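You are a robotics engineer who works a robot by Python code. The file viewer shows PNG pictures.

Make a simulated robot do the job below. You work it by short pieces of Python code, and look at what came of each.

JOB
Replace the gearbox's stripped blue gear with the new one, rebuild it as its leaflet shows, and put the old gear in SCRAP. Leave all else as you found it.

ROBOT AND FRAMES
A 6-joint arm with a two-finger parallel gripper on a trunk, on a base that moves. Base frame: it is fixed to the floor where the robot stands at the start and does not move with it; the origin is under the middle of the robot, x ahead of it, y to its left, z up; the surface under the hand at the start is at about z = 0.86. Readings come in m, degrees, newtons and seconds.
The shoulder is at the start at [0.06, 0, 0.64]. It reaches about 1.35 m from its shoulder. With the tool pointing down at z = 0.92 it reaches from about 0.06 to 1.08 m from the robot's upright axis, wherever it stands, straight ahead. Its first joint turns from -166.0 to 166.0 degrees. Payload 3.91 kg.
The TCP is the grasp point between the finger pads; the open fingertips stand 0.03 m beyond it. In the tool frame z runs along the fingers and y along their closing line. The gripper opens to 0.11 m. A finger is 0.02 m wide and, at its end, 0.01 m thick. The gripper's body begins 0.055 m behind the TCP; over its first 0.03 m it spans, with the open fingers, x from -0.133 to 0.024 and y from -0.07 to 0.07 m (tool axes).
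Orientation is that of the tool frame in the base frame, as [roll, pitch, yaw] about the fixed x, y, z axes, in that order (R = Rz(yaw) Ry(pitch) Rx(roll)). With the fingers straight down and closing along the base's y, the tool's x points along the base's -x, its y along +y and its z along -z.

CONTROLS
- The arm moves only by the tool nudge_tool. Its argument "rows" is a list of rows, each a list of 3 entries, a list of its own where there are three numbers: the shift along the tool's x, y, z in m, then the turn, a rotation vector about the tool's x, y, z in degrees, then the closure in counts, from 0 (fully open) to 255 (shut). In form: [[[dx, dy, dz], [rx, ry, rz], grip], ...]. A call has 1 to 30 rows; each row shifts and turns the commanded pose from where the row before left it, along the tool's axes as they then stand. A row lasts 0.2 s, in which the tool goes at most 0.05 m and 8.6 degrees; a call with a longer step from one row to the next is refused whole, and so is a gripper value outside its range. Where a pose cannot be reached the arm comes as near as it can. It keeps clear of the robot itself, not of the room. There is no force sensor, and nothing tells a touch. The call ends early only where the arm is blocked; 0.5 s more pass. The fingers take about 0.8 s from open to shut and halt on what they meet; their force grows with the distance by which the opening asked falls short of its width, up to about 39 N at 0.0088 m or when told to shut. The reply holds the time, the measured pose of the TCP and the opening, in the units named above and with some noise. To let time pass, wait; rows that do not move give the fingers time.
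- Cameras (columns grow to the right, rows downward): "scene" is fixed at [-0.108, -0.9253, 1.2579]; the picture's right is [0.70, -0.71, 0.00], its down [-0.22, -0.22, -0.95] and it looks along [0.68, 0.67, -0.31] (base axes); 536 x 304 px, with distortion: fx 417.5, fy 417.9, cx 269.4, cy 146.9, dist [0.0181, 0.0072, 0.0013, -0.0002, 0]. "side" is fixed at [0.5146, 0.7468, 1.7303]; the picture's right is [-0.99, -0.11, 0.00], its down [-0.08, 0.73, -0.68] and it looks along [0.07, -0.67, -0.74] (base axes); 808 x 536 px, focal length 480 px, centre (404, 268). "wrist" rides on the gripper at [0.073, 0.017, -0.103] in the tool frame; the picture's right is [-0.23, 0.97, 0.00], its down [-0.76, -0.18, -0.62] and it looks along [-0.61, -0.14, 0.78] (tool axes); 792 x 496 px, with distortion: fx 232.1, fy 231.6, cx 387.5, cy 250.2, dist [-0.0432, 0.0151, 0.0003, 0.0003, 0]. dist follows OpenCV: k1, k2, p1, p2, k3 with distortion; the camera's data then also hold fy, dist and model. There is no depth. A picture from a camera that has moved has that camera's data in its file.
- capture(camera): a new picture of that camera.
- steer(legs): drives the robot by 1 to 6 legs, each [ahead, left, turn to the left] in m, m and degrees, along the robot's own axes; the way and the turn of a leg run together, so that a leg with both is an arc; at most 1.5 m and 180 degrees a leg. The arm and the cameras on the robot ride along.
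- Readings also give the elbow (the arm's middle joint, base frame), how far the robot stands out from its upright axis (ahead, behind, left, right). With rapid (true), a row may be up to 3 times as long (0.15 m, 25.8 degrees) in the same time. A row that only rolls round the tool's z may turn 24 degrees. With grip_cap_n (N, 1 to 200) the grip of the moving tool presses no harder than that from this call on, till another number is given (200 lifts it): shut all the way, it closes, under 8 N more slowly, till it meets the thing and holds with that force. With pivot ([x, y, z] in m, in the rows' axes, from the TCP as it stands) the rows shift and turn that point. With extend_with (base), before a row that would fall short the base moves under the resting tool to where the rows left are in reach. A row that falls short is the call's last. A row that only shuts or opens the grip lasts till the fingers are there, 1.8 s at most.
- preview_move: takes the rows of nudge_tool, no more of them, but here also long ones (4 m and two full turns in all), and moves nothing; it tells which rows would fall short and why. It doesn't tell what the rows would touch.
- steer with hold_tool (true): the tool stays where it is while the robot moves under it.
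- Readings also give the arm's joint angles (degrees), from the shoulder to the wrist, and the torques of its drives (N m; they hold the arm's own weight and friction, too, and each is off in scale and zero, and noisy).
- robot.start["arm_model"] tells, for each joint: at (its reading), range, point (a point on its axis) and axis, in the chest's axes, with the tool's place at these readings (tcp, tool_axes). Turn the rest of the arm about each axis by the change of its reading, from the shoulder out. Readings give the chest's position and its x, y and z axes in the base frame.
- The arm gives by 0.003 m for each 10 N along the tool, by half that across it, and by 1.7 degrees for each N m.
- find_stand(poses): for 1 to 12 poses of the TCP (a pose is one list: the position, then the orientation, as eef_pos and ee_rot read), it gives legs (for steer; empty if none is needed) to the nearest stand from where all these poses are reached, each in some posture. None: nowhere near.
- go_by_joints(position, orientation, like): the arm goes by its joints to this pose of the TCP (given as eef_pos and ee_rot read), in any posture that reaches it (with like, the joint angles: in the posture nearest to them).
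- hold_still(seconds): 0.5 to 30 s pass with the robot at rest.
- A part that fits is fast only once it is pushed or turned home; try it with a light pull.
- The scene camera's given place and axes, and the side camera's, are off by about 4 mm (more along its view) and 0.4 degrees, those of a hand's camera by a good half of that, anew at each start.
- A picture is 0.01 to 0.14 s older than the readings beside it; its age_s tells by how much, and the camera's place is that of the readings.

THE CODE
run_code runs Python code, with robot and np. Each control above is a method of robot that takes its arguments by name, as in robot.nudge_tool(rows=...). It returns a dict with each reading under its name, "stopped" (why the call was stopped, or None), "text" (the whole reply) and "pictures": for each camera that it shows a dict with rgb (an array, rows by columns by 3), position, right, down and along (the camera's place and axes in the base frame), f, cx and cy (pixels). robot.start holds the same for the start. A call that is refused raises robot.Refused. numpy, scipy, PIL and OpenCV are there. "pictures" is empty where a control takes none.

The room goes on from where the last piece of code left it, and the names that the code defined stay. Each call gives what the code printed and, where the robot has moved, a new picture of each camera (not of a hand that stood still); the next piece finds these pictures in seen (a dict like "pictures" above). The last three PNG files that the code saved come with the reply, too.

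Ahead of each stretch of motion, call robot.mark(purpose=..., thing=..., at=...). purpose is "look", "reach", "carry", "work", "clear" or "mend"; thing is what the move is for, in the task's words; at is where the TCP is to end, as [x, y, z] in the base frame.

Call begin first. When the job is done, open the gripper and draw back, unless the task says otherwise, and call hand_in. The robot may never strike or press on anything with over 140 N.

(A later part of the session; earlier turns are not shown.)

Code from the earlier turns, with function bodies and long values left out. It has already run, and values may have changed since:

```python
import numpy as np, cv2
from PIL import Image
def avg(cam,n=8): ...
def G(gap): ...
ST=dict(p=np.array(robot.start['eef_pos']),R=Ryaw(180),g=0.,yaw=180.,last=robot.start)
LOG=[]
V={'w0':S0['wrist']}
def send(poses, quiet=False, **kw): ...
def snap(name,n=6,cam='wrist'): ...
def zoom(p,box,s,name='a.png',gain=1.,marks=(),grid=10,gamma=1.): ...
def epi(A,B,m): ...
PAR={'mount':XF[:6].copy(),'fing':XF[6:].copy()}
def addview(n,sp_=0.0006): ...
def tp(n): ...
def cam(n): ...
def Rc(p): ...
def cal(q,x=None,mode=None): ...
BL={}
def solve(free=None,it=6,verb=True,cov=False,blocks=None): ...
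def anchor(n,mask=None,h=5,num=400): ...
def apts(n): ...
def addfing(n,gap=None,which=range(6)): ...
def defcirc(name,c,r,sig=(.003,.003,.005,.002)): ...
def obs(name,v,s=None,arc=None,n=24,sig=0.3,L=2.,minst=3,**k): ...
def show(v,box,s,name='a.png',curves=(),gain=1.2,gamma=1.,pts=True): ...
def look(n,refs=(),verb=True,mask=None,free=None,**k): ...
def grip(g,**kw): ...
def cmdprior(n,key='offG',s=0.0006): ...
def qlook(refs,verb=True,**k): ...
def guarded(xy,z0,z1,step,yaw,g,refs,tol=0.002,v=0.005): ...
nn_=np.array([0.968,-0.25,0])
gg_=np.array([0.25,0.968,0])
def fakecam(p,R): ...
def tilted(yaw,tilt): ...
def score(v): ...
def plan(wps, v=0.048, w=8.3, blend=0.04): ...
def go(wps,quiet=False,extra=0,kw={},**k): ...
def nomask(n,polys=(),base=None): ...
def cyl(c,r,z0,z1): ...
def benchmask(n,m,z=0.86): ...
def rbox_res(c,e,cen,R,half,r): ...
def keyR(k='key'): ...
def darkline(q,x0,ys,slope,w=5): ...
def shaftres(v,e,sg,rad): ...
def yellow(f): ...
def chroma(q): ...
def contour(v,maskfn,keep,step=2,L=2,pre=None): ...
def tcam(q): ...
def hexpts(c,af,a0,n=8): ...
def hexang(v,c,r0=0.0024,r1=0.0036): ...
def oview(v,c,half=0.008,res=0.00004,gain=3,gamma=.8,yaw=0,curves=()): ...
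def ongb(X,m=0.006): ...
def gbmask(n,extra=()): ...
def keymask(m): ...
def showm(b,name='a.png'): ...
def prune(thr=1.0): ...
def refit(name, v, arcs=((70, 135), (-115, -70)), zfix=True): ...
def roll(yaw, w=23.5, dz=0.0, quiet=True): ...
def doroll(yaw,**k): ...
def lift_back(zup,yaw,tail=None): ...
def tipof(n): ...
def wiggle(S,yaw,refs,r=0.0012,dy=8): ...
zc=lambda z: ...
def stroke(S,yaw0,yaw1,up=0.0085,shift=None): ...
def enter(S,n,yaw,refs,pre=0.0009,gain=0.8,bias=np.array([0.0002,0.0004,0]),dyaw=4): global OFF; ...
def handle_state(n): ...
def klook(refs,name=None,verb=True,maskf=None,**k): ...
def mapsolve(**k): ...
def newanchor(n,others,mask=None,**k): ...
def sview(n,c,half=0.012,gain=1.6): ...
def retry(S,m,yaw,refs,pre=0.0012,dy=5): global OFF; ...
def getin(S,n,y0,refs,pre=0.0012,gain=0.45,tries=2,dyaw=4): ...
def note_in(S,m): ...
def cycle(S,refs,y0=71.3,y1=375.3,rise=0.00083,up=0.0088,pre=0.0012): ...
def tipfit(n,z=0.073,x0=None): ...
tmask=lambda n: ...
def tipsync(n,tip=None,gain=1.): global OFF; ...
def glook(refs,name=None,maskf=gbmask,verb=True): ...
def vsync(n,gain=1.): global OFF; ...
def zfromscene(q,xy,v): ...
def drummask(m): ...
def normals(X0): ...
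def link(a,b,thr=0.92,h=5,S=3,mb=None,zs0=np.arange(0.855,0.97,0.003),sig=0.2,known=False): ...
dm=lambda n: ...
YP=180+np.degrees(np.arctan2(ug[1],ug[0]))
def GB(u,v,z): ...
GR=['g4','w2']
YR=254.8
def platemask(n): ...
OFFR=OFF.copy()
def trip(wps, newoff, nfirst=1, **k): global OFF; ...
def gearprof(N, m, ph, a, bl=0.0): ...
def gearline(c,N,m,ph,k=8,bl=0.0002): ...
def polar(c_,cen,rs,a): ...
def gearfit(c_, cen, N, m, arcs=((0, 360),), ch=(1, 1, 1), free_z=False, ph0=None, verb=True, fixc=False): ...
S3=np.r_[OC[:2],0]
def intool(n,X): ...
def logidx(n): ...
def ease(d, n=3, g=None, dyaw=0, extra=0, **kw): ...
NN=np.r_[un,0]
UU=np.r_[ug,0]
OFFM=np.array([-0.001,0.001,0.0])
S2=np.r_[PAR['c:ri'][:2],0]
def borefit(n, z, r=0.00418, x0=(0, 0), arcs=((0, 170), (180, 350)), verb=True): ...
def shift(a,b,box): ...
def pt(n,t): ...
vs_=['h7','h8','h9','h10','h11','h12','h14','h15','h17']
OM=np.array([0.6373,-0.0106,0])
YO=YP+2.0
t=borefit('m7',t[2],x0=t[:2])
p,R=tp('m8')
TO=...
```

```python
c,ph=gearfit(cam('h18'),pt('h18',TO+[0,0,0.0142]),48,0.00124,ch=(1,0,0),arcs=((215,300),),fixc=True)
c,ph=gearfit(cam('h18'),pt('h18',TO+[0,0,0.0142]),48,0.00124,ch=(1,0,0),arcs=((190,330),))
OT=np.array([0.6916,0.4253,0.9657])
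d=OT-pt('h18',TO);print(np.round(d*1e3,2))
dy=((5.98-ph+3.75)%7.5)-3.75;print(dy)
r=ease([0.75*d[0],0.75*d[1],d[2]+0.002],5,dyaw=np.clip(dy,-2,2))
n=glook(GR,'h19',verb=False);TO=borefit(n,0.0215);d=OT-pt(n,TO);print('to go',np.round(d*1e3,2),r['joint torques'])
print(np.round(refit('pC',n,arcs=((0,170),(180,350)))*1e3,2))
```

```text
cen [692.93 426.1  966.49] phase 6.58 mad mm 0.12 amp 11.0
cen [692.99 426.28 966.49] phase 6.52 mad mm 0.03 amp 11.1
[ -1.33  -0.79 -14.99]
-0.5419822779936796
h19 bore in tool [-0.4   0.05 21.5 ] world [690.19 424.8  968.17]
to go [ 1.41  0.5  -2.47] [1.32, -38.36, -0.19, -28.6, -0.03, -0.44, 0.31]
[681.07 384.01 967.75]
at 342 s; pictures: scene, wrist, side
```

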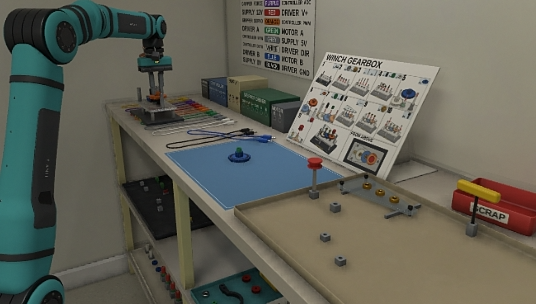

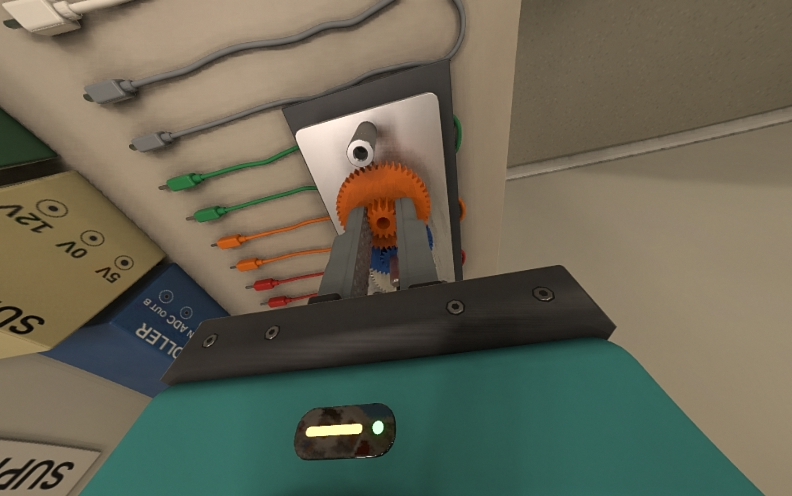

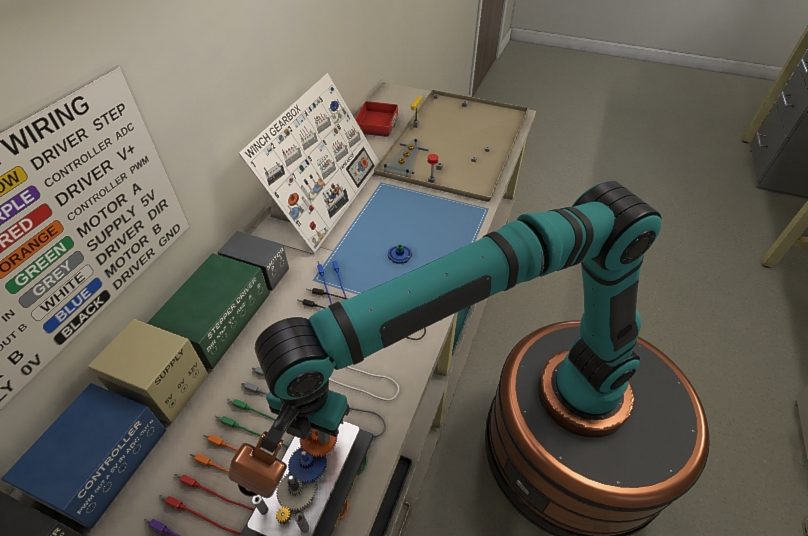

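```python
prev=None
for n in [k for k in V if k[0]=='h']:
    i=logidx(n);p,R=tp(n);q=V[n];dc=LOG[i]['cmd']-LOG[i-1]['cmd']
    rad=np.r_[p[:2]-[0.06,0],0];rad/=np.linalg.norm(rad);tan=np.array([-rad[1],rad[0],0]);Bm=np.c_[rad,tan,[0,0,1]]
    print(n,'rows',LOG[i]['n'],'dcmd rtz',np.round(dc@Bm*1e3,1),'err xyz',np.round((p-q['cmd'])*1e3,1),'rtz',np.round((p-q['cmd'])@Bm*1e3,1),'read-vis',np.round((q['eef']-p)@Bm*1e3,1),'tq',LOG[i]['r']['joint torques'][:2],LOG[i]['r']['joint torques'][3],LOG[i]['r']['robot x, y, heading'])
```

```text
h1 rows 25 dcmd rtz [568.7 753.2 124. ] err xyz [ 0.6 -0.5  2. ] rtz [ 0.2 -0.8  2. ] read-vis [-0.2  0.2 -0.8] tq [1.65, -37.36] -28.1 [-0.0043, -0.0038, 0.1]
h2 rows 3 dcmd rtz [ -1.3  -0.5 -46.2] err xyz [-0.9 -0.7  0.7] rtz [-1.2 -0.1  0.7] read-vis [ 0.1 -0.1 -1.7] tq [0.92, -38.06] -27.98 [-0.0043, -0.0038, 0.1]
h3 rows 1 dcmd rtz [ 1.2 -0.6  1. ] err xyz [ 0.4 -1.1  0.5] rtz [-0.3 -1.2  0.5] read-vis [ 1.8 -0.   0.2] tq [1.91, -38.45] -28.47 [-0.0043, -0.0038, 0.1]
h4 rows 3 dcmd rtz [-0.6  0.7  0. ] err xyz [-0.3 -0.9 -0.2] rtz [-0.7 -0.6 -0.2] read-vis [ 0.1  0.7 -1.7] tq [1.49, -38.36] -28.56 [-0.0043, -0.0038, 0.1]
h5 rows 1 dcmd rtz [0. 0. 0.] err xyz [-0.2 -1.  -0.1] rtz [-0.8 -0.7 -0.1] read-vis [ 1.  -0.2  0. ] tq [1.45, -39.01] -29.18 [-0.0043, -0.0038, 0.1]
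h6 rows 7 dcmd rtz [ 0.  0. 50.] err xyz [ 0.4 -0.6 -0.8] rtz [ 0.  -0.7 -0.8] read-vis [ 0.6 -0.3  0.4] tq [1.54, -38.38] -28.06 [-0.0043, -0.0038, 0.1]
h7 rows 15 dcmd rtz [330.5 345.5 126.6] err xyz [-1.4 -1.5  0.4] rtz [-2.  -0.4  0.4] read-vis [ 0.2  0.1 -0.9] tq [2.24, -41.65] -28.18 [-0.0043, -0.0038, 0.1]
h8 rows 5 dcmd rtz [  0.6   0.  -44.7] err xyz [-1.  -0.5  0.7] rtz [-1.1  0.2  0.7] read-vis [ 1.8 -0.3 -0.3] tq [1.61, -41.95] -28.73 [-0.0043, -0.0038, 0.1]
h9 rows 1 dcmd rtz [0. 0. 0.] err xyz [-1.6 -1.2  0.8] rtz [-1.9 -0.   0.8] read-vis [ 1.6 -0.2 -0.6] tq [0.97, -41.66] -28.62 [-0.0043, -0.0038, 0.1]
h10 rows 5 dcmd rtz [ 0.  0. 13.] err xyz [-0.1 -1.8  0. ] rtz [-1.1 -1.4  0. ] read-vis [ 1.1 -0.8  1.1] tq [1.46, -40.53] -28.9 [-0.0043, -0.0038, 0.1]
h11 rows 8 dcmd rtz [-0.4  0.5 52. ] err xyz [-0.1 -1.9 -0.3] rtz [-1.2 -1.5 -0.3] read-vis [0.4 0.  1. ] tq [1.0, -41.08] -28.38 [-0.0043, -0.0038, 0.1]
h12 rows 30 dcmd rtz [797.5 832.1 124.5] err xyz [-1.9 -1.9  1.1] rtz [-2.6 -0.4  1.1] read-vis [ 0.6 -0.3  0.5] tq [1.31, -40.32] -27.85 [-0.0043, -0.0038, 0.1]
h13 rows 3 dcmd rtz [ 1.6 -0.1 -4.5] err xyz [-1.7 -1.8 -0.1] rtz [-2.4 -0.5 -0.1] read-vis [ 1.9 -0.5  1.1] tq [1.49, -41.19] -28.04 [-0.0043, -0.0038, 0.1]
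h14 rows 4 dcmd rtz [ 0.1  0.  -7. ] err xyz [-2.1 -2.4  0.7] rtz [-3.1 -0.7  0.7] read-vis [-0.6 -0.2 -0.2] tq [1.91, -40.58] -29.31 [-0.0043, -0.0038, 0.1]
h15 rows 9 dcmd rtz [  0.5   0.4 -43.2] err xyz [-2.  -2.3  0.4] rtz [-3.  -0.7  0.4] read-vis [ 1.3  0.2 -0.2] tq [1.17, -41.01] -28.36 [-0.0043, -0.0038, 0.1]
h16 rows 2 dcmd rtz [ 0.   0.  -1.3] err xyz [-1.8 -1.9  0.9] rtz [-2.6 -0.4  0.9] read-vis [1.2 0.1 0.2] tq [-0.32, -38.4] -25.87 [-0.0043, -0.0038, 0.1]
h17 rows 1 dcmd rtz [0. 0. 0.] err xyz [-1.7 -1.3 -0.2] rtz [-2.1 -0.1 -0.2] read-vis [ 0.8 -0.  -0.9] tq [1.66, -40.28] -26.6 [-0.0043, -0.0038, 0.1]
h18 rows 17 dcmd rtz [289.8 330.4  98.2] err xyz [ 0.5 -0.6  0.5] rtz [ 0.1 -0.8  0.5] read-vis [ 1.4  0.4 -0.7] tq [1.16, -38.88] -27.91 [-0.0043, -0.0038, 0.1]
h19 rows 5 dcmd rtz [ -1.2   0.1 -13. ] err xyz [-1.2 -1.3  1. ] rtz [-1.7 -0.4  1. ] read-vis [-0.6 -0.2 -1.2] tq [1.32, -38.36] -28.6 [-0.0043, -0.0038, 0.1]
at 342 s; pictures: none, as the robot has not moved
```

```python
r=ease([0.00065,0.0002,-0.0009],3)
n=glook(GR,'h20',verb=False);TO=borefit(n,0.0215);d=OT-pt(n,TO);print('to go',np.round(d*1e3,2),r['joint torques'])
if np.hypot(*d[:2])<0.0005:
    r=ease([0,0,d[2]-0.0008],3)
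    n=glook(GR,'h21',verb=False);TO=borefit(n,0.0215);d=OT-pt(n,TO);print('to go',np.round(d*1e3,2),r['joint torques'])
```

```text
h20 bore in tool [-0.39  0.06 21.5 ] world [690.38 424.9  967.04]
to go [ 1.22  0.4  -1.34] [0.98, -37.65, -0.18, -28.31, 0.09, -0.42, 0.32]
at 343 s; pictures: scene, wrist, side
```

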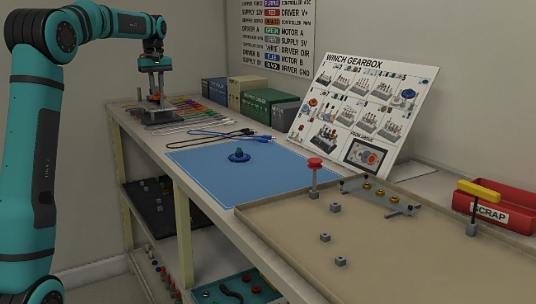

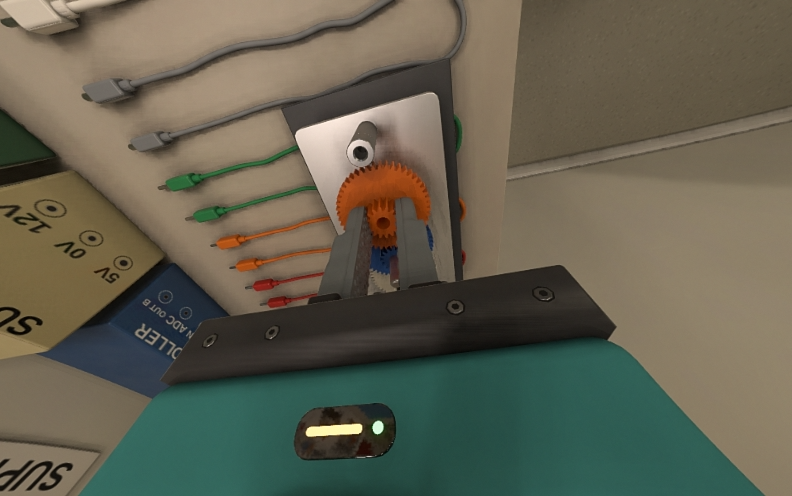

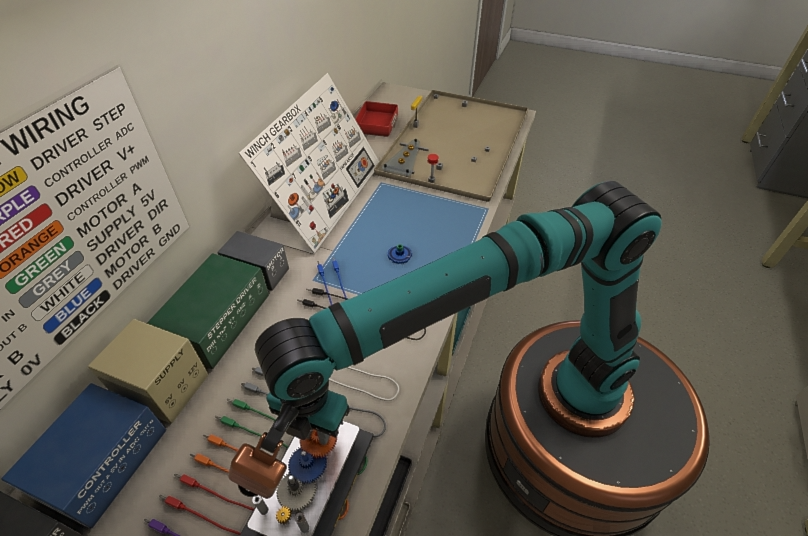

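```python
def servo(target,t,refs,tol=0.0004,gain=0.8,nmax=3,n0=None,maskf=gbmask,dz=0.0,rows=2):
    # small lateral steps until the tool point t is over target
    n=n0
    for i in range(nmax):
        d=np.array(target)-pt(n,t)
        if np.hypot(*d[:2])<tol: break
        r=ease([gain*d[0],gain*d[1],dz if i==0 else 0],rows)
        n=glook(refs,verb=False,maskf=maskf);print(n,'to go',np.round((np.array(target)-pt(n,t))*1e3,2),r['joint torques'][3:6])
    return n,np.array(target)-pt(n,t)
n,d=servo(OT,TO,GR,n0='h20',nmax=2,tol=0.0005)
if np.hypot(*d[:2])<0.0006:
    r=ease([0.5*d[0],0.5*d[1],d[2]-0.0009],2)
    n=glook(GR,'h21',verb=False);TO=borefit(n,0.0215);d=OT-pt(n,TO);print('to go',np.round(d*1e3,2),r['joint torques'])
```

```text
v111 to go [ 1.01  0.1  -0.76] [-28.9, -0.09, -0.46]
v112 to go [-0.04  0.21 -0.85] [-29.16, 0.04, -0.36]
h21 bore in tool [-0.39  0.05 21.5 ] world [692.   425.   966.48]
to go [-0.4   0.3  -0.78] [2.77, -35.06, -0.46, -26.3, -0.23, -0.81, 0.27]
at 345 s; pictures: scene, wrist, side
```

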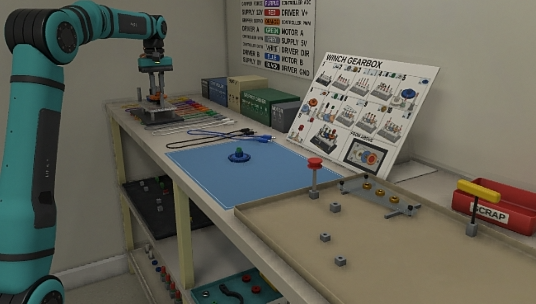

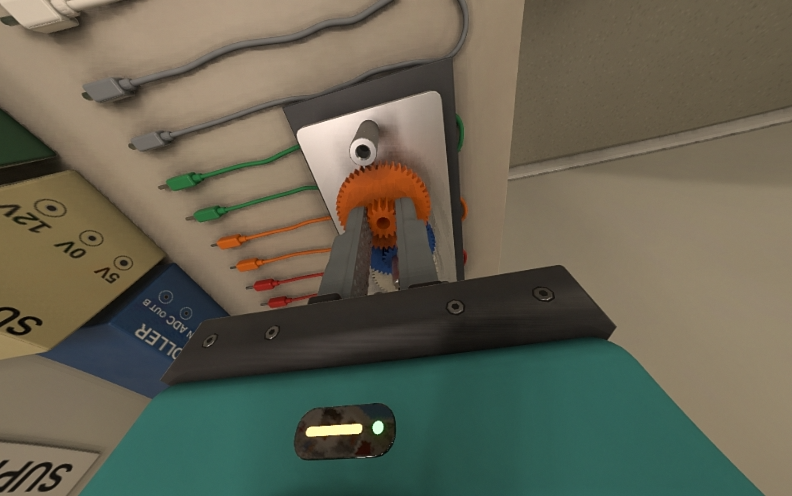

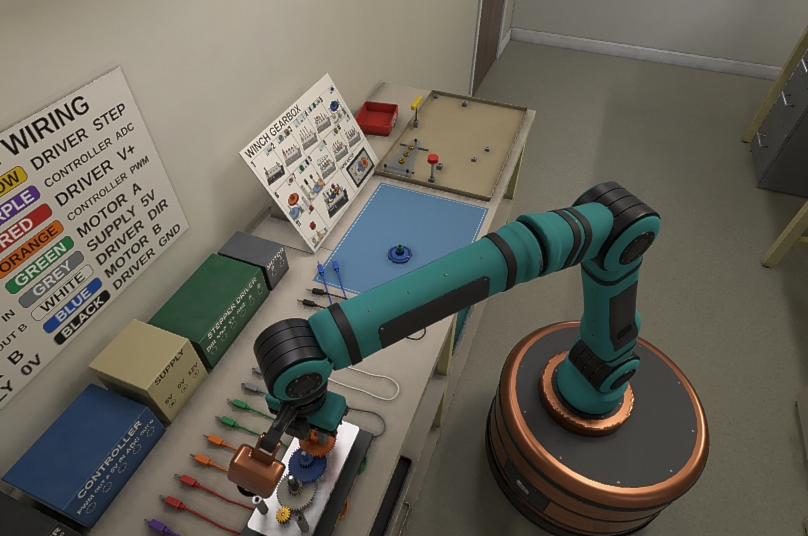

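```python
x=refit('ob','h21',arcs=((0,170),(180,350)));print(np.round(x*1e3,2))
robot.mark(purpose='clear',thing='orange gear',at=list(np.round(S3+[0,0,1.04],4)))
grip(G(0.036))
n=glook(GR,'h22');V[n].update({k:v for k,v in avg('wrist',12).items() if k in('rgb','f32')})
x=refit('ob',n,arcs=((0,170),(180,350)));print('bore',np.round(x*1e3,2),'post',np.round(refit('pC',n,arcs=((0,170),(180,350)))*1e3,2))
c,ph=gearfit(cam(n),np.r_[x[:2],0.9515],48,0.00124,ch=(1,0,0),arcs=((190,330),));gearfit(cam(n),x,16,0.00124,ch=(1,0,0))
show(n,(310,130,460,300),6,'a.png',curves=['ob','pC'],gain=1.3,pts=False);
```

```text
[692.22 425.42 965.7 ]
grip 172.0 gap 0.0354 t 345.1 [0.6939, 0.4246, 0.987] [1.29, -38.23, -0.4, -27.98, -0.09, -0.43, 0.28]
h22 [65, 78] tcp [692.9 424.8 986. ] miss [  1.3  -0.2 -16. ] corr [-0.3 -0.2 -0.3] rot [-0.05  0.29 -0.13] yaw 255.3 tq [-27.98, -0.09, -0.43, 0.28] gap 0.0354
bore [692.58 425.35 965.7 ] post [681.14 384.01 967.75]
cen [692.64 425.47 951.5 ] phase 5.95 mad mm 0.06 amp 10.3
cen [692.57 425.27 965.7 ] phase 5.94 mad mm 0.03 amp 11.8
at 345 s; pictures: scene, wrist, side, a.png
```

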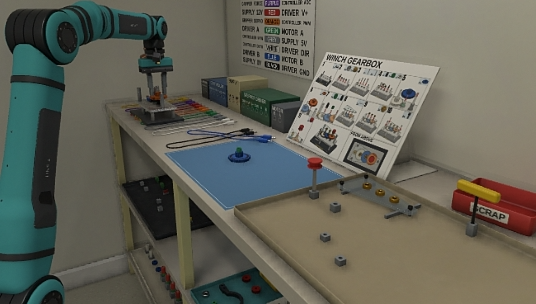

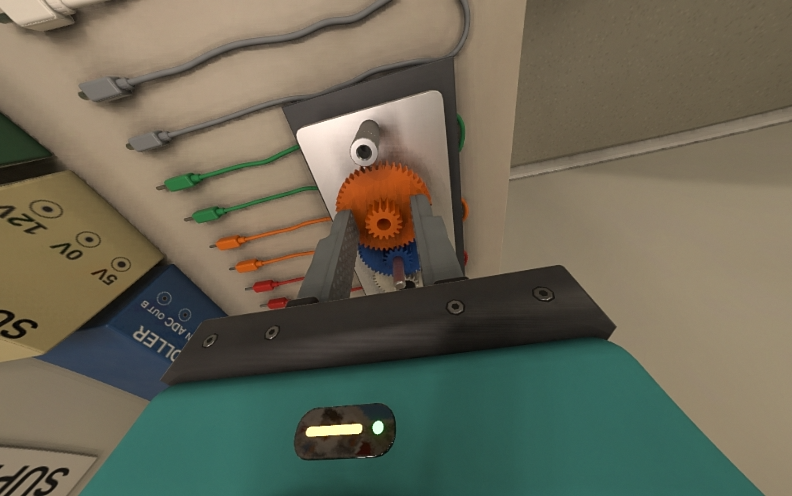

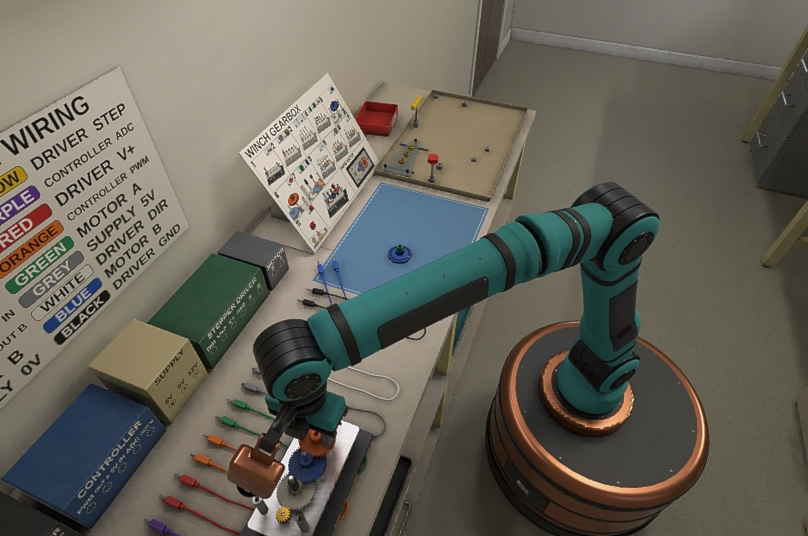

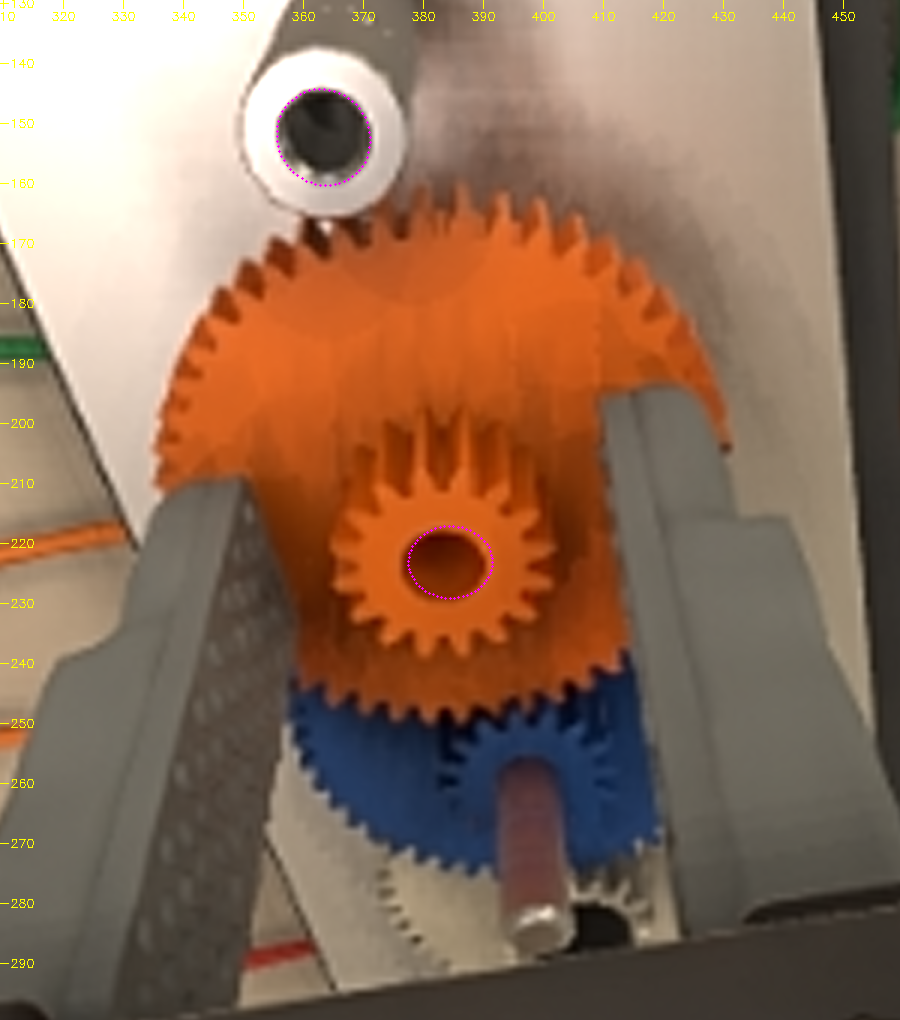

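```python
robot.mark(purpose='mend',thing='orange gear',at=list(np.round(S3+[0,0,0.987],4)))
OT=np.array([0.69165,0.4253,0.9657])
def yoff(n): p,R=tp(n);return (R.T@(OT-p))[1]
n='h22';print(yoff(n)*1e3)
for i in range(3):
    y=yoff(n)
    if abs(y)<0.00035: break
    r=ease(-0.85*y*NN+[0,0,0.0004 if i==0 else 0],2,g=G(0.028));n=glook(GR,verb=False);print(n,round(yoff(n)*1e3,2),np.round(tp(n)[0]*1e3,1))
if abs(yoff(n))<0.0005:
    grip(255,grip_cap_n=10)
    n=glook(GR,verb=False);x=refit('ob',n,arcs=((0,170),(180,350)));print(n,'bore',np.round(x*1e3,2),round(yoff(n)*1e3,2),np.round(tp(n)[0]*1e3,1))
show(n,(310,130,460,300),6,'a.png',curves=['ob','pC'],gain=1.3,pts=False);
```

```text
1.2532797917045897
v115 0.22 [691.8 424.8 986.2]
grip 255 gap 0.018 t 346.9 [0.6918, 0.4262, 0.987] [0.96, -36.51, 0.06, -27.56, -0.07, -0.4, 0.3]
v116 bore [691.62 425.4  965.7 ] -0.09 [691.5 424.9 986.7]
at 347 s; pictures: scene, wrist, side, a.png
```

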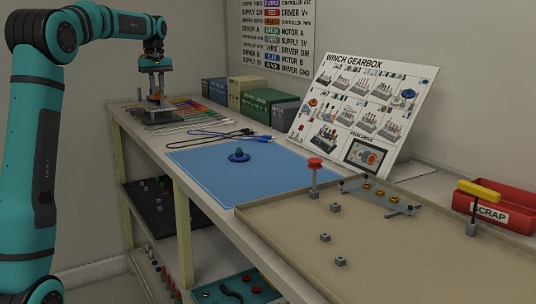

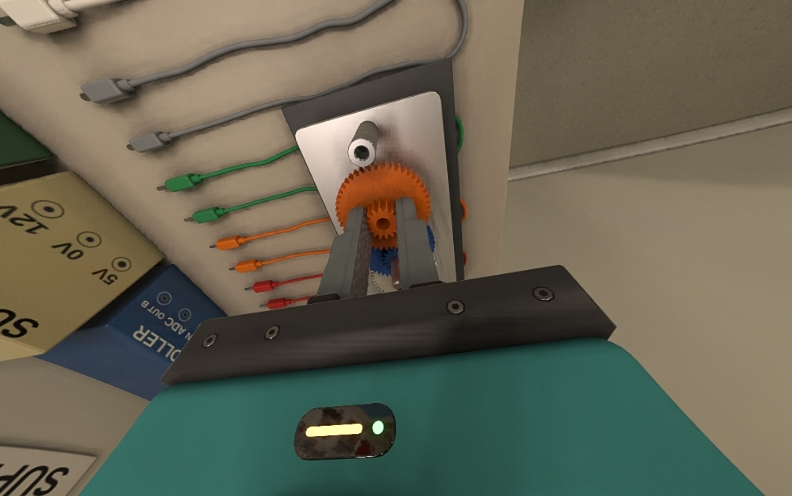

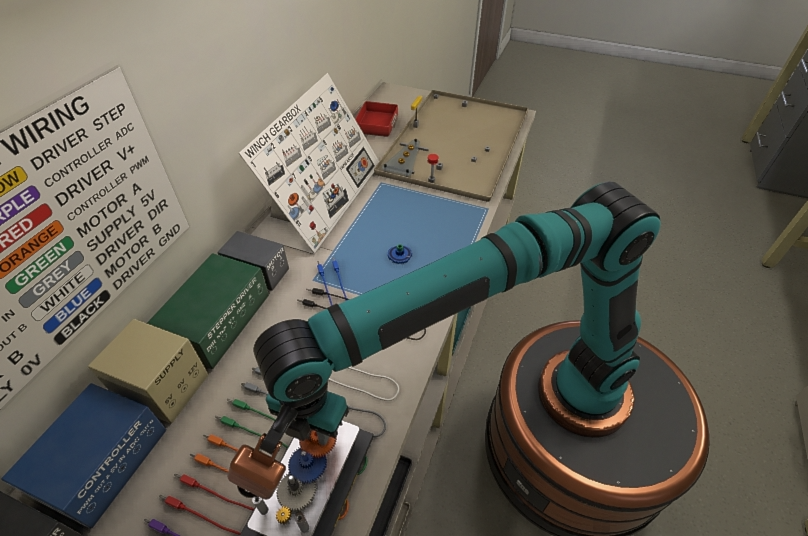

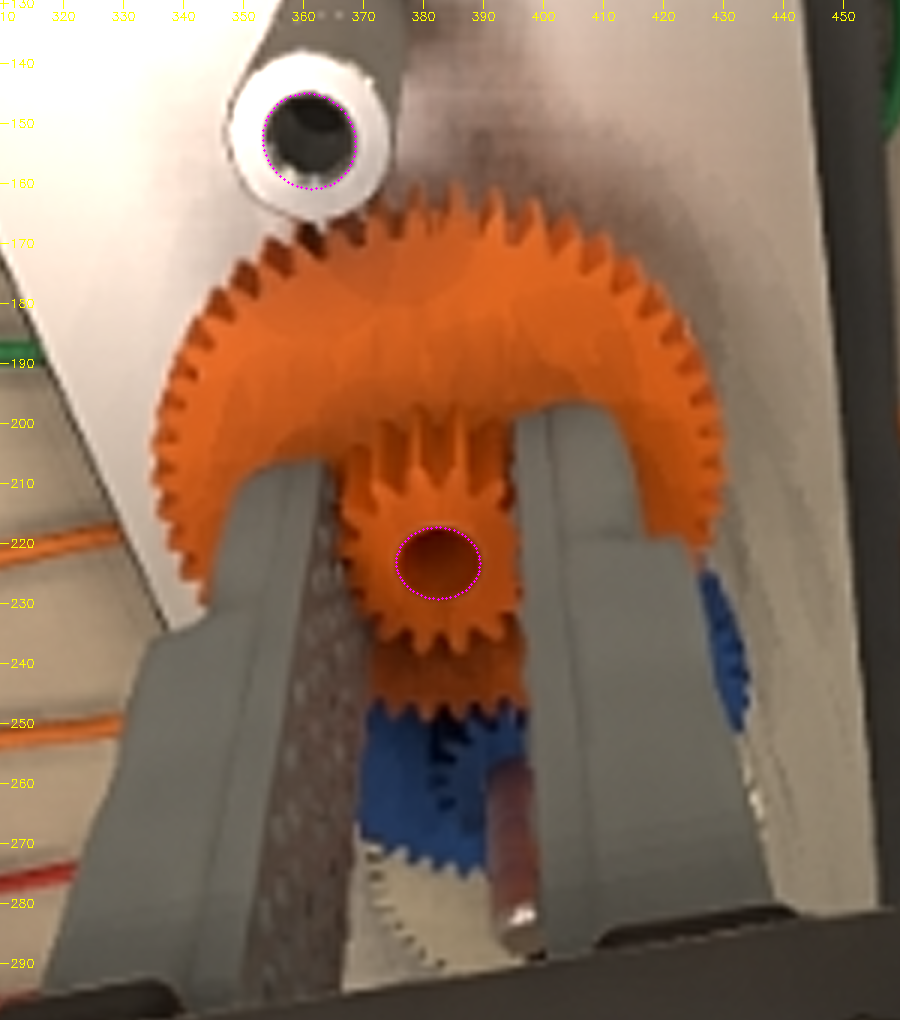

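```python
robot.mark(purpose='clear',thing='orange gear',at=list(np.round(S3+[0,0,1.04],4)))
grip(G(0.036))
n=glook(GR,'h23');x=refit('ob',n,arcs=((0,170),(180,350)));print('bore',np.round(x*1e3,2))
t=borefit('m6',0.0052,r=0.0048);GS=pt('m6',t)
if np.hypot(*(x-OT)[:2])<0.0005:
    robot.mark(purpose='reach',thing='green spacer',at=list(np.round(GS*[1,1,0]+[0,0,0.914],4)))
    ST['want']=tp(n)[0];OFF=ST['p']-ST['want'];g0=GS*[1,1,0]
    trip([(ST['want']+[0,0,0.06],YP,G(0.036),0.03),(0.36*gg_+0.66*nn_+[0,0,1.03],YP),(g0+[0,0,0.975],YP),(g0+[0,0,0.926],YP,G(0.03),0.025),(g0+[0,0,0.9148],YP,None,0.006)],OFFM,blend=0.04)
    snap('m9',12);addview('m9');p,R=tp('m9');print(np.round(p,4))
    t=R.T@(GS-p);print(np.round(t*1e3,2));t=borefit('m9',t[2],r=0.0048,x0=t[:2])
    show('m9',(310,140,460,290),6,'a.png',curves=['tmp'],gain=1.4,pts=False);
```

```text
grip 172.0 gap 0.0361 t 347.5 [0.6922, 0.4252, 0.9856] [1.53, -37.78, 0.31, -27.93, -0.07, -0.52, 0.27]
h23 [64, 76] tcp [691.7 425.2 986.2] miss [  0.1   0.2 -15.8] corr [-0.3 -0.6  0.7] rot [ 0.01  0.01 -0.14] yaw 255.3 tq [-27.93, -0.07, -0.52, 0.27] gap 0.0361
bore [691.84 425.36 965.7 ]
m6 bore in tool [1.11 0.53 5.2 ] world [ 614.26 -102.48  892.68]
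t 352.2 pos [0.6148, -0.1029, 0.9158] want [ 0.6143 -0.1025  0.9148] gap 0.0302 stopped None tq [0.93, -20.07, -0.75, -28.2, 0.03, -0.19, 0.29]
[ 0.615  -0.1026  0.915 ]
[ 0.01  0.66 22.33]
m9 bore in tool [-0.16 -0.69 22.32] world [ 615.61 -102.65  892.68]
at 352 s; pictures: scene, wrist, side, a.png
```

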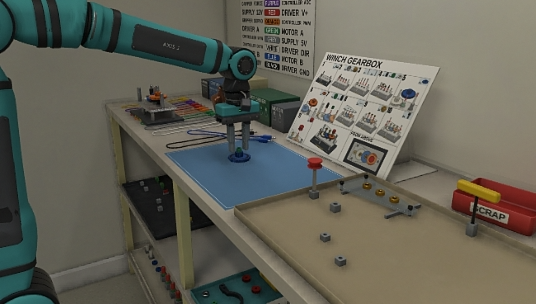

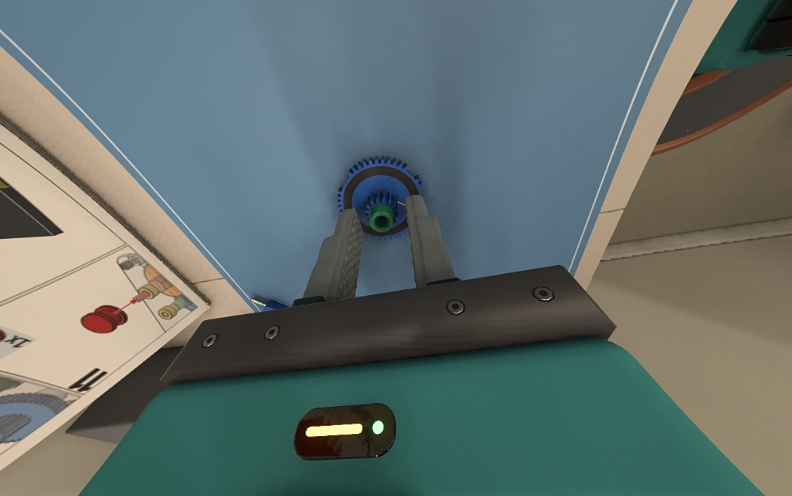

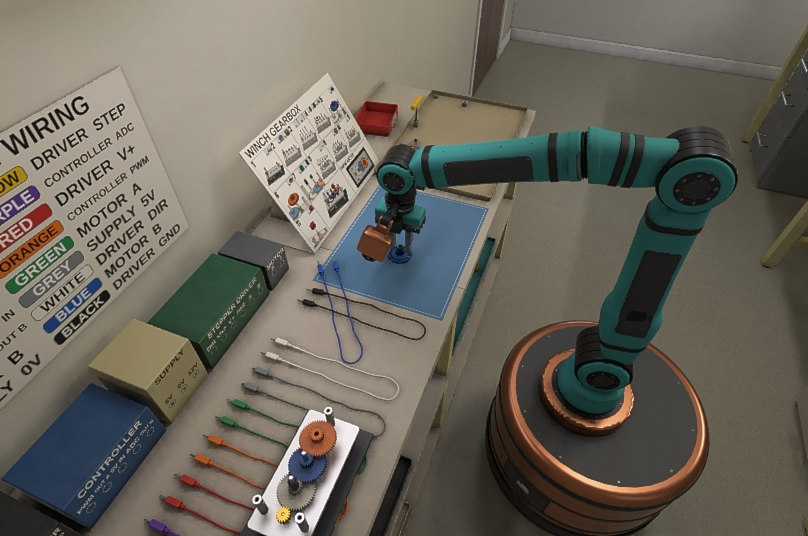

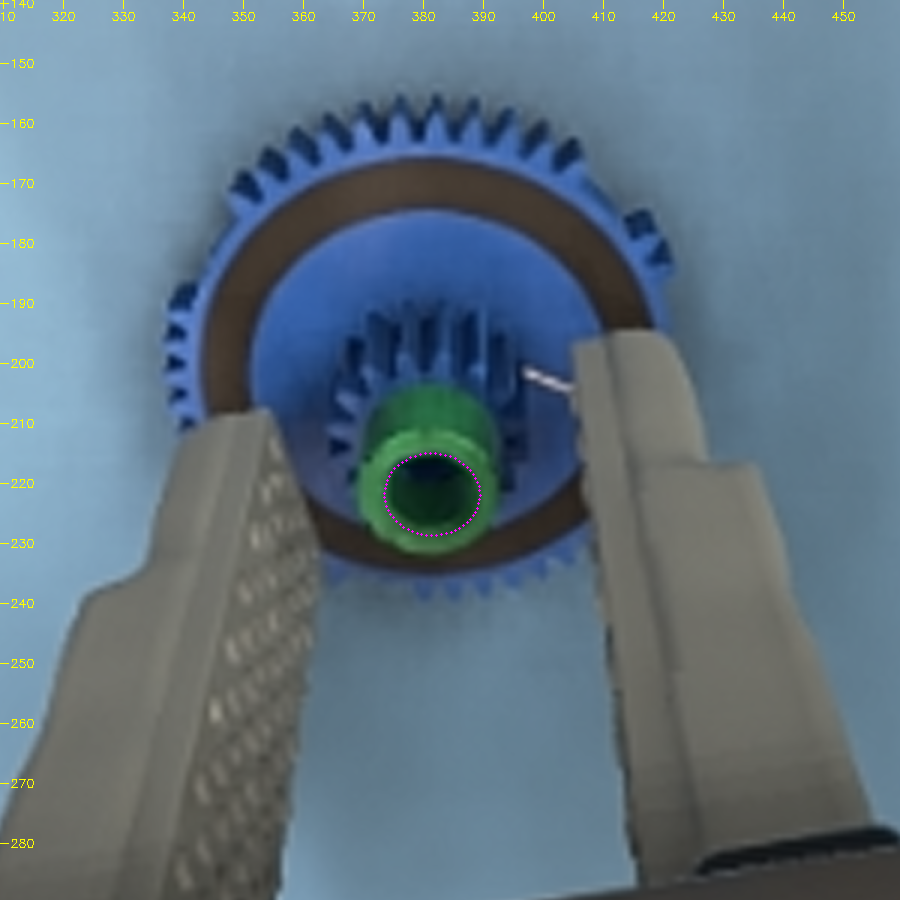

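```python
grip(255,grip_cap_n=20)
snap('m10',8);addview('m10');TS=borefit('m10',0.0223,r=0.0048)
if 0.011<ST['last']['finger_gap']<0.016:
    robot.mark(purpose='carry',thing='green spacer',at=list(np.round(S2+[0,0,0.989],4)))
    OFFG2=np.array([0.0014,0.0016,-0.0004])
    tgt=S2+TS[0]*UU+TS[1]*NN
    trip([(ST['want']+[0,0,0.07],YP),(0.38*gg_+0.67*nn_+[0,0,1.06],YP),(tgt+[0,0,1.06],YP),(tgt+[0,0,1.032],YP,None,0.015),(tgt+[0,0,1.02],YP,None,0.006)],OFFG2,blend=0.05)
    n=glook(GR,'h24');V[n].update({k:v for k,v in avg('wrist',12).items() if k in('rgb','f32')})
    TS=borefit(n,0.0223,r=0.0048)
    show(n,(310,100,460,280),6,'a.png',curves=['tmp','s2','ob'],gain=1.4,pts=False);
```

```text
grip 255 gap 0.0138 t 353.5 [0.6146, -0.1032, 0.9155] [2.52, -19.93, 0.57, -27.18, -0.01, 0.04, 0.3]
m10 bore in tool [-0.45 -0.27 22.3 ] world [ 615.1  -102.51  892.39]
t 358.5 pos [0.7008, 0.4635, 1.0204] want [0.7009 0.4635 1.02  ] gap 0.0138 stopped None tq [1.82, -41.17, -0.79, -27.94, 0.09, -0.37, 0.26]
h24 [99, 69] tcp [ 700.1  463.5 1020.4] miss [-0.9  0.   0.4] corr [-1.6 -0.3  0.4] rot [-0.14  0.13 -0.06] yaw 255.9 tq [-27.94, 0.09, -0.37, 0.26] gap 0.0138
h24 bore in tool [ 0.34  1.06 22.3 ] world [698.9  463.35 998.15]
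at 358 s; pictures: scene, wrist, side, a.png
```

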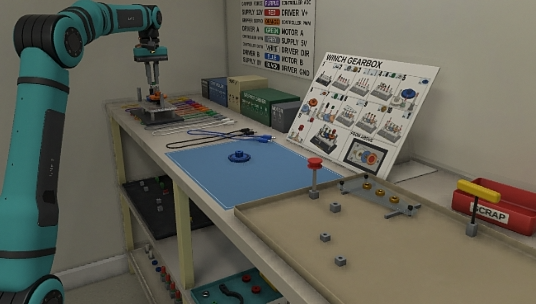

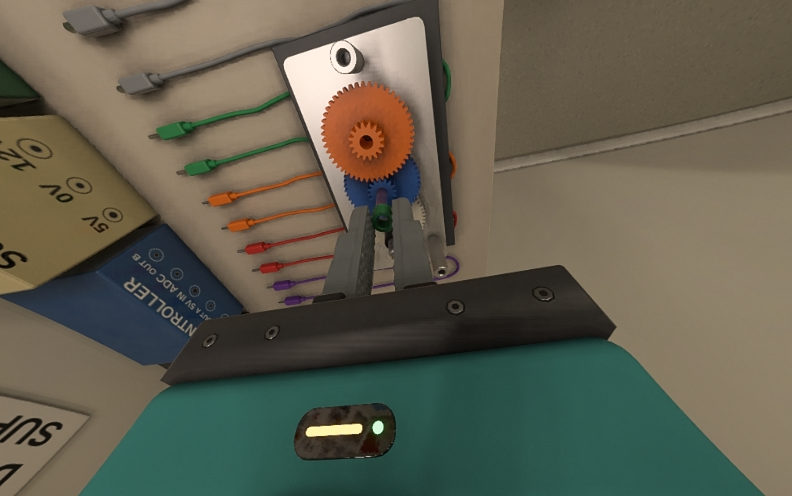

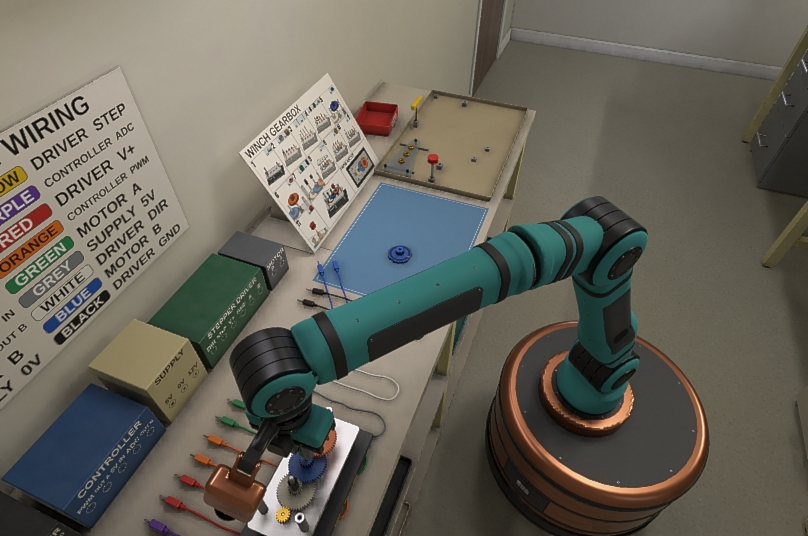

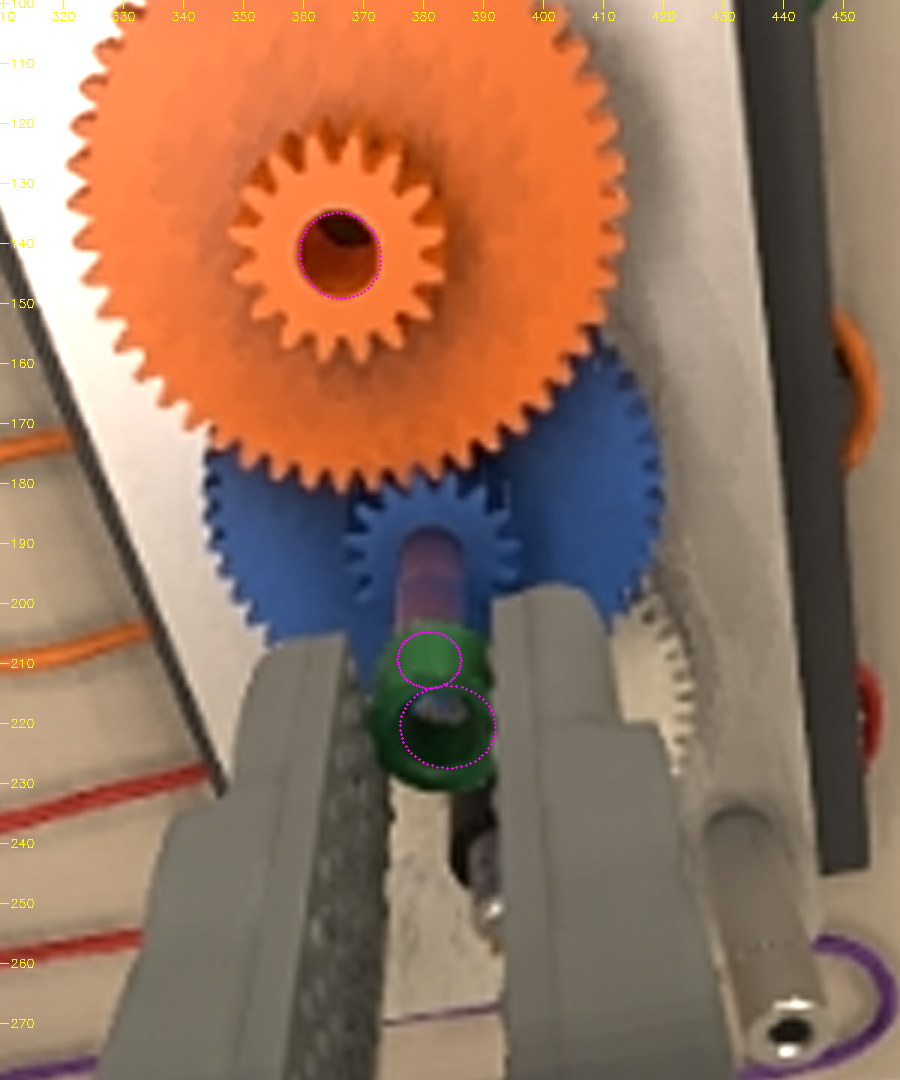

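```python
TS=np.array([-0.00045,-0.00015,0.0223]);SB_=TS+[0,0,0.0117]
S2T=np.array([0.7015,0.4637,0.9808])
d=S2T-pt('h24',SB_);print(np.round(d*1e3,2))
p0=ST['p'].copy();R0=ST['R']
r=send([(p0+[0.5*d[0],0.5*d[1],-0.001],R0,255),(p0+[0.9*d[0],0.9*d[1],-0.003],R0,255),(p0+[0.9*d[0],0.9*d[1],-0.005],R0,255),(p0+[0.9*d[0],0.9*d[1],-0.0075],R0,255),(p0+[0.9*d[0],0.9*d[1],-0.0105],R0,255)],quiet=True)
n=glook(GR,'h25',verb=False);d=S2T-pt(n,SB_);print('to go',np.round(d*1e3,2),r['joint torques'])
if d[2]>0.0035 and r['joint torques'][3]<-27:
    robot.mark(purpose='work',thing='green spacer',at=list(np.round(S2+[0,0,0.9885],4)))
    r=ease([0.5*d[0],0.5*d[1],0.9545-pt(n,SB_)[2]],5)
    n=glook(GR,'h26',verb=False);print('bottom',np.round(pt(n,SB_)*1e3,2),r['joint torques'])
show(n,(310,100,460,280),6,'a.png',curves=['s2','ob'],gain=1.4,pts=False);
```

```text
[ 1.26 -0.08 -5.64]
to go [0.2  0.77 4.79] [1.02, -40.13, -0.62, -27.8, 0.09, -0.43, 0.33]
bottom [701.95 463.52 955.47] [0.82, -37.3, -0.44, -26.22, -0.02, -0.25, 0.32]
at 361 s; pictures: scene, wrist, side, a.png
```

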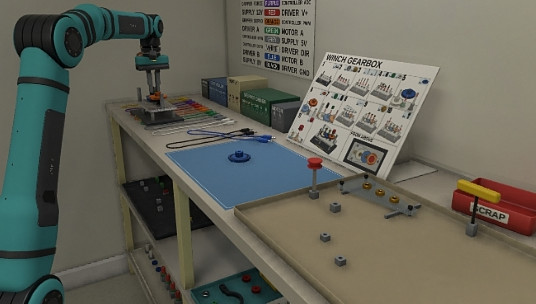

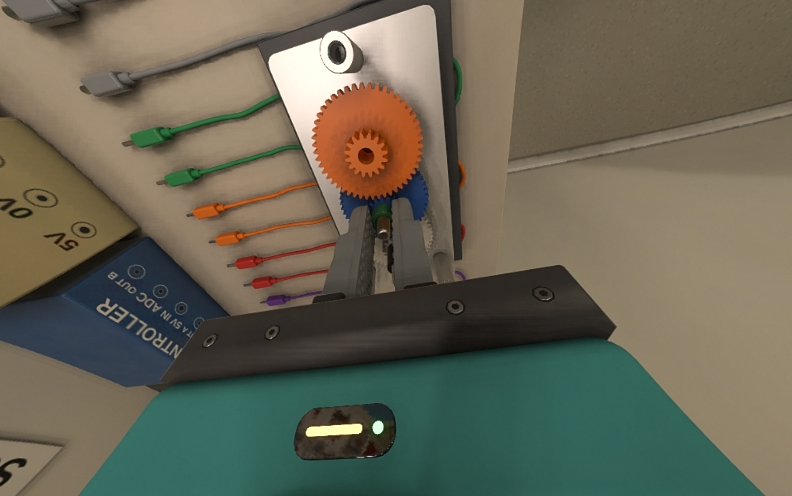

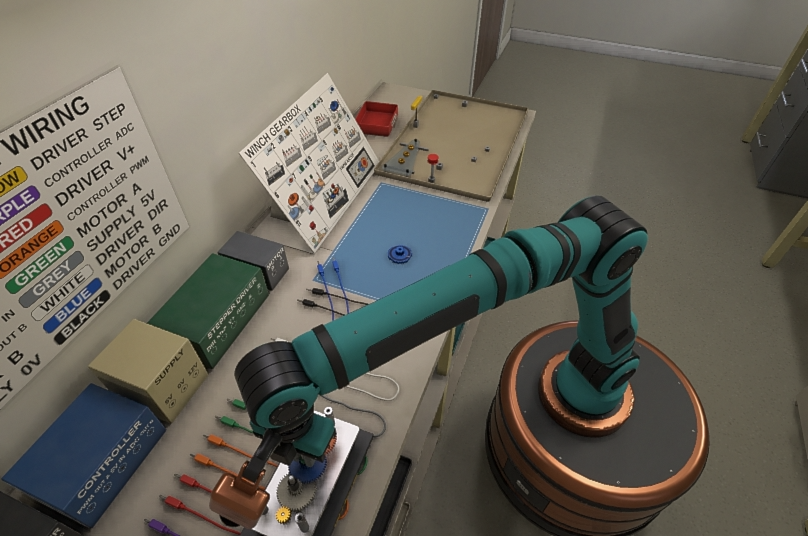

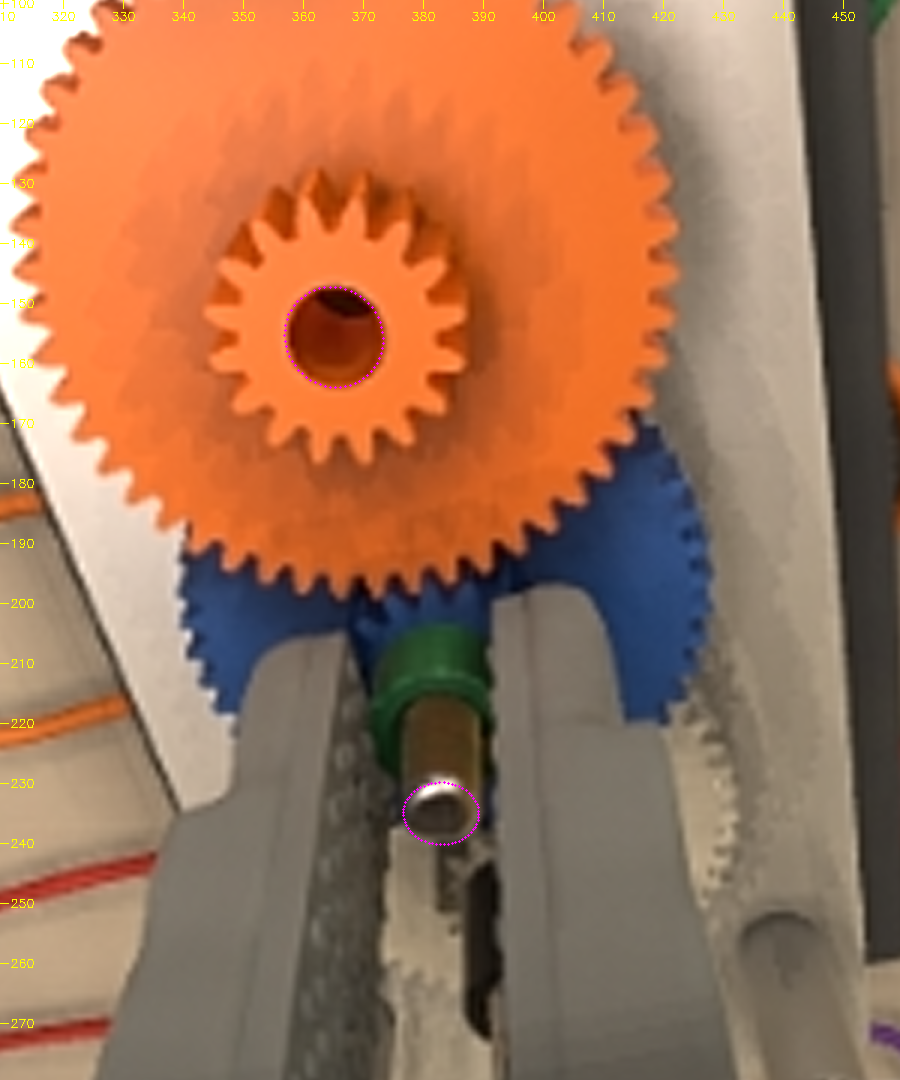

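```python
robot.mark(purpose='clear',thing='green spacer',at=list(np.round(S2+[0,0,1.05],4)))
grip(G(0.036))
n=glook(GR,'h27');V[n].update({k:v for k,v in avg('wrist',12).items() if k in('rgb','f32')})
print('orange',np.round(refit('ob',n,arcs=((0,170),(180,350)))*1e3,2))
show(n,(330,130,440,300),6,'a.png',curves=['s2','s1','ob'],gain=1.4,pts=False)
robot.mark(purpose='reach',thing='top plate',at=[0.6443,-0.5159,0.8975])
ST['want']=tp(n)[0];OFF=ST['p']-ST['want'];PR=np.array([0.6443,-0.5159,0])
trip([(ST['want']+[0,0,0.07],YP,G(0.036),0.03),(np.array([0.65,-0.1,1.06]),YR,G(0.088)),(PR+[0,0,1.03],YR),(PR+[0,0,0.915],YR,None,0.025),(PR+[0,0,0.8985],YR,None,0.008)],OFFR,blend=0.05)
snap('t15',12);addview('t15');print(np.round(tp('t15')[0],4))
Image.fromarray(np.hstack([zoom(V[v],(280,0,480,300),4,None,grid=20,gain=1.3) for v in('t14','t15')])).save('b.png')
S3s=avg('side',16);zoom(S3s,(260,400,350,536),7,'c.png',gain=1.2);
```

```text
grip 172.0 gap 0.0361 t 361.7 [0.7027, 0.4639, 0.9874] [1.65, -41.21, -0.77, -27.53, 0.03, -0.34, 0.25]
h27 [72, 49] tcp [702.2 463.4 987.4] miss [  1.2  -0.1 -32.6] corr [-0.7 -0.4 -0.3] rot [-0.24  0.14 -0.1 ] yaw 255.9 tq [-27.53, 0.03, -0.34, 0.25] gap 0.0361
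orange [691.66 425.27 965.7 ]
t 368.7 pos [0.6413, -0.5173, 0.8991] want [ 0.6443 -0.5159  0.8985] gap 0.0877 stopped None tq [1.2, -39.98, -0.26, -28.16, -0.11, -0.12, 0.31]
[ 0.6418 -0.5164  0.8987]
at 369 s; pictures: scene, wrist, side, a.png, b.png, c.png
```

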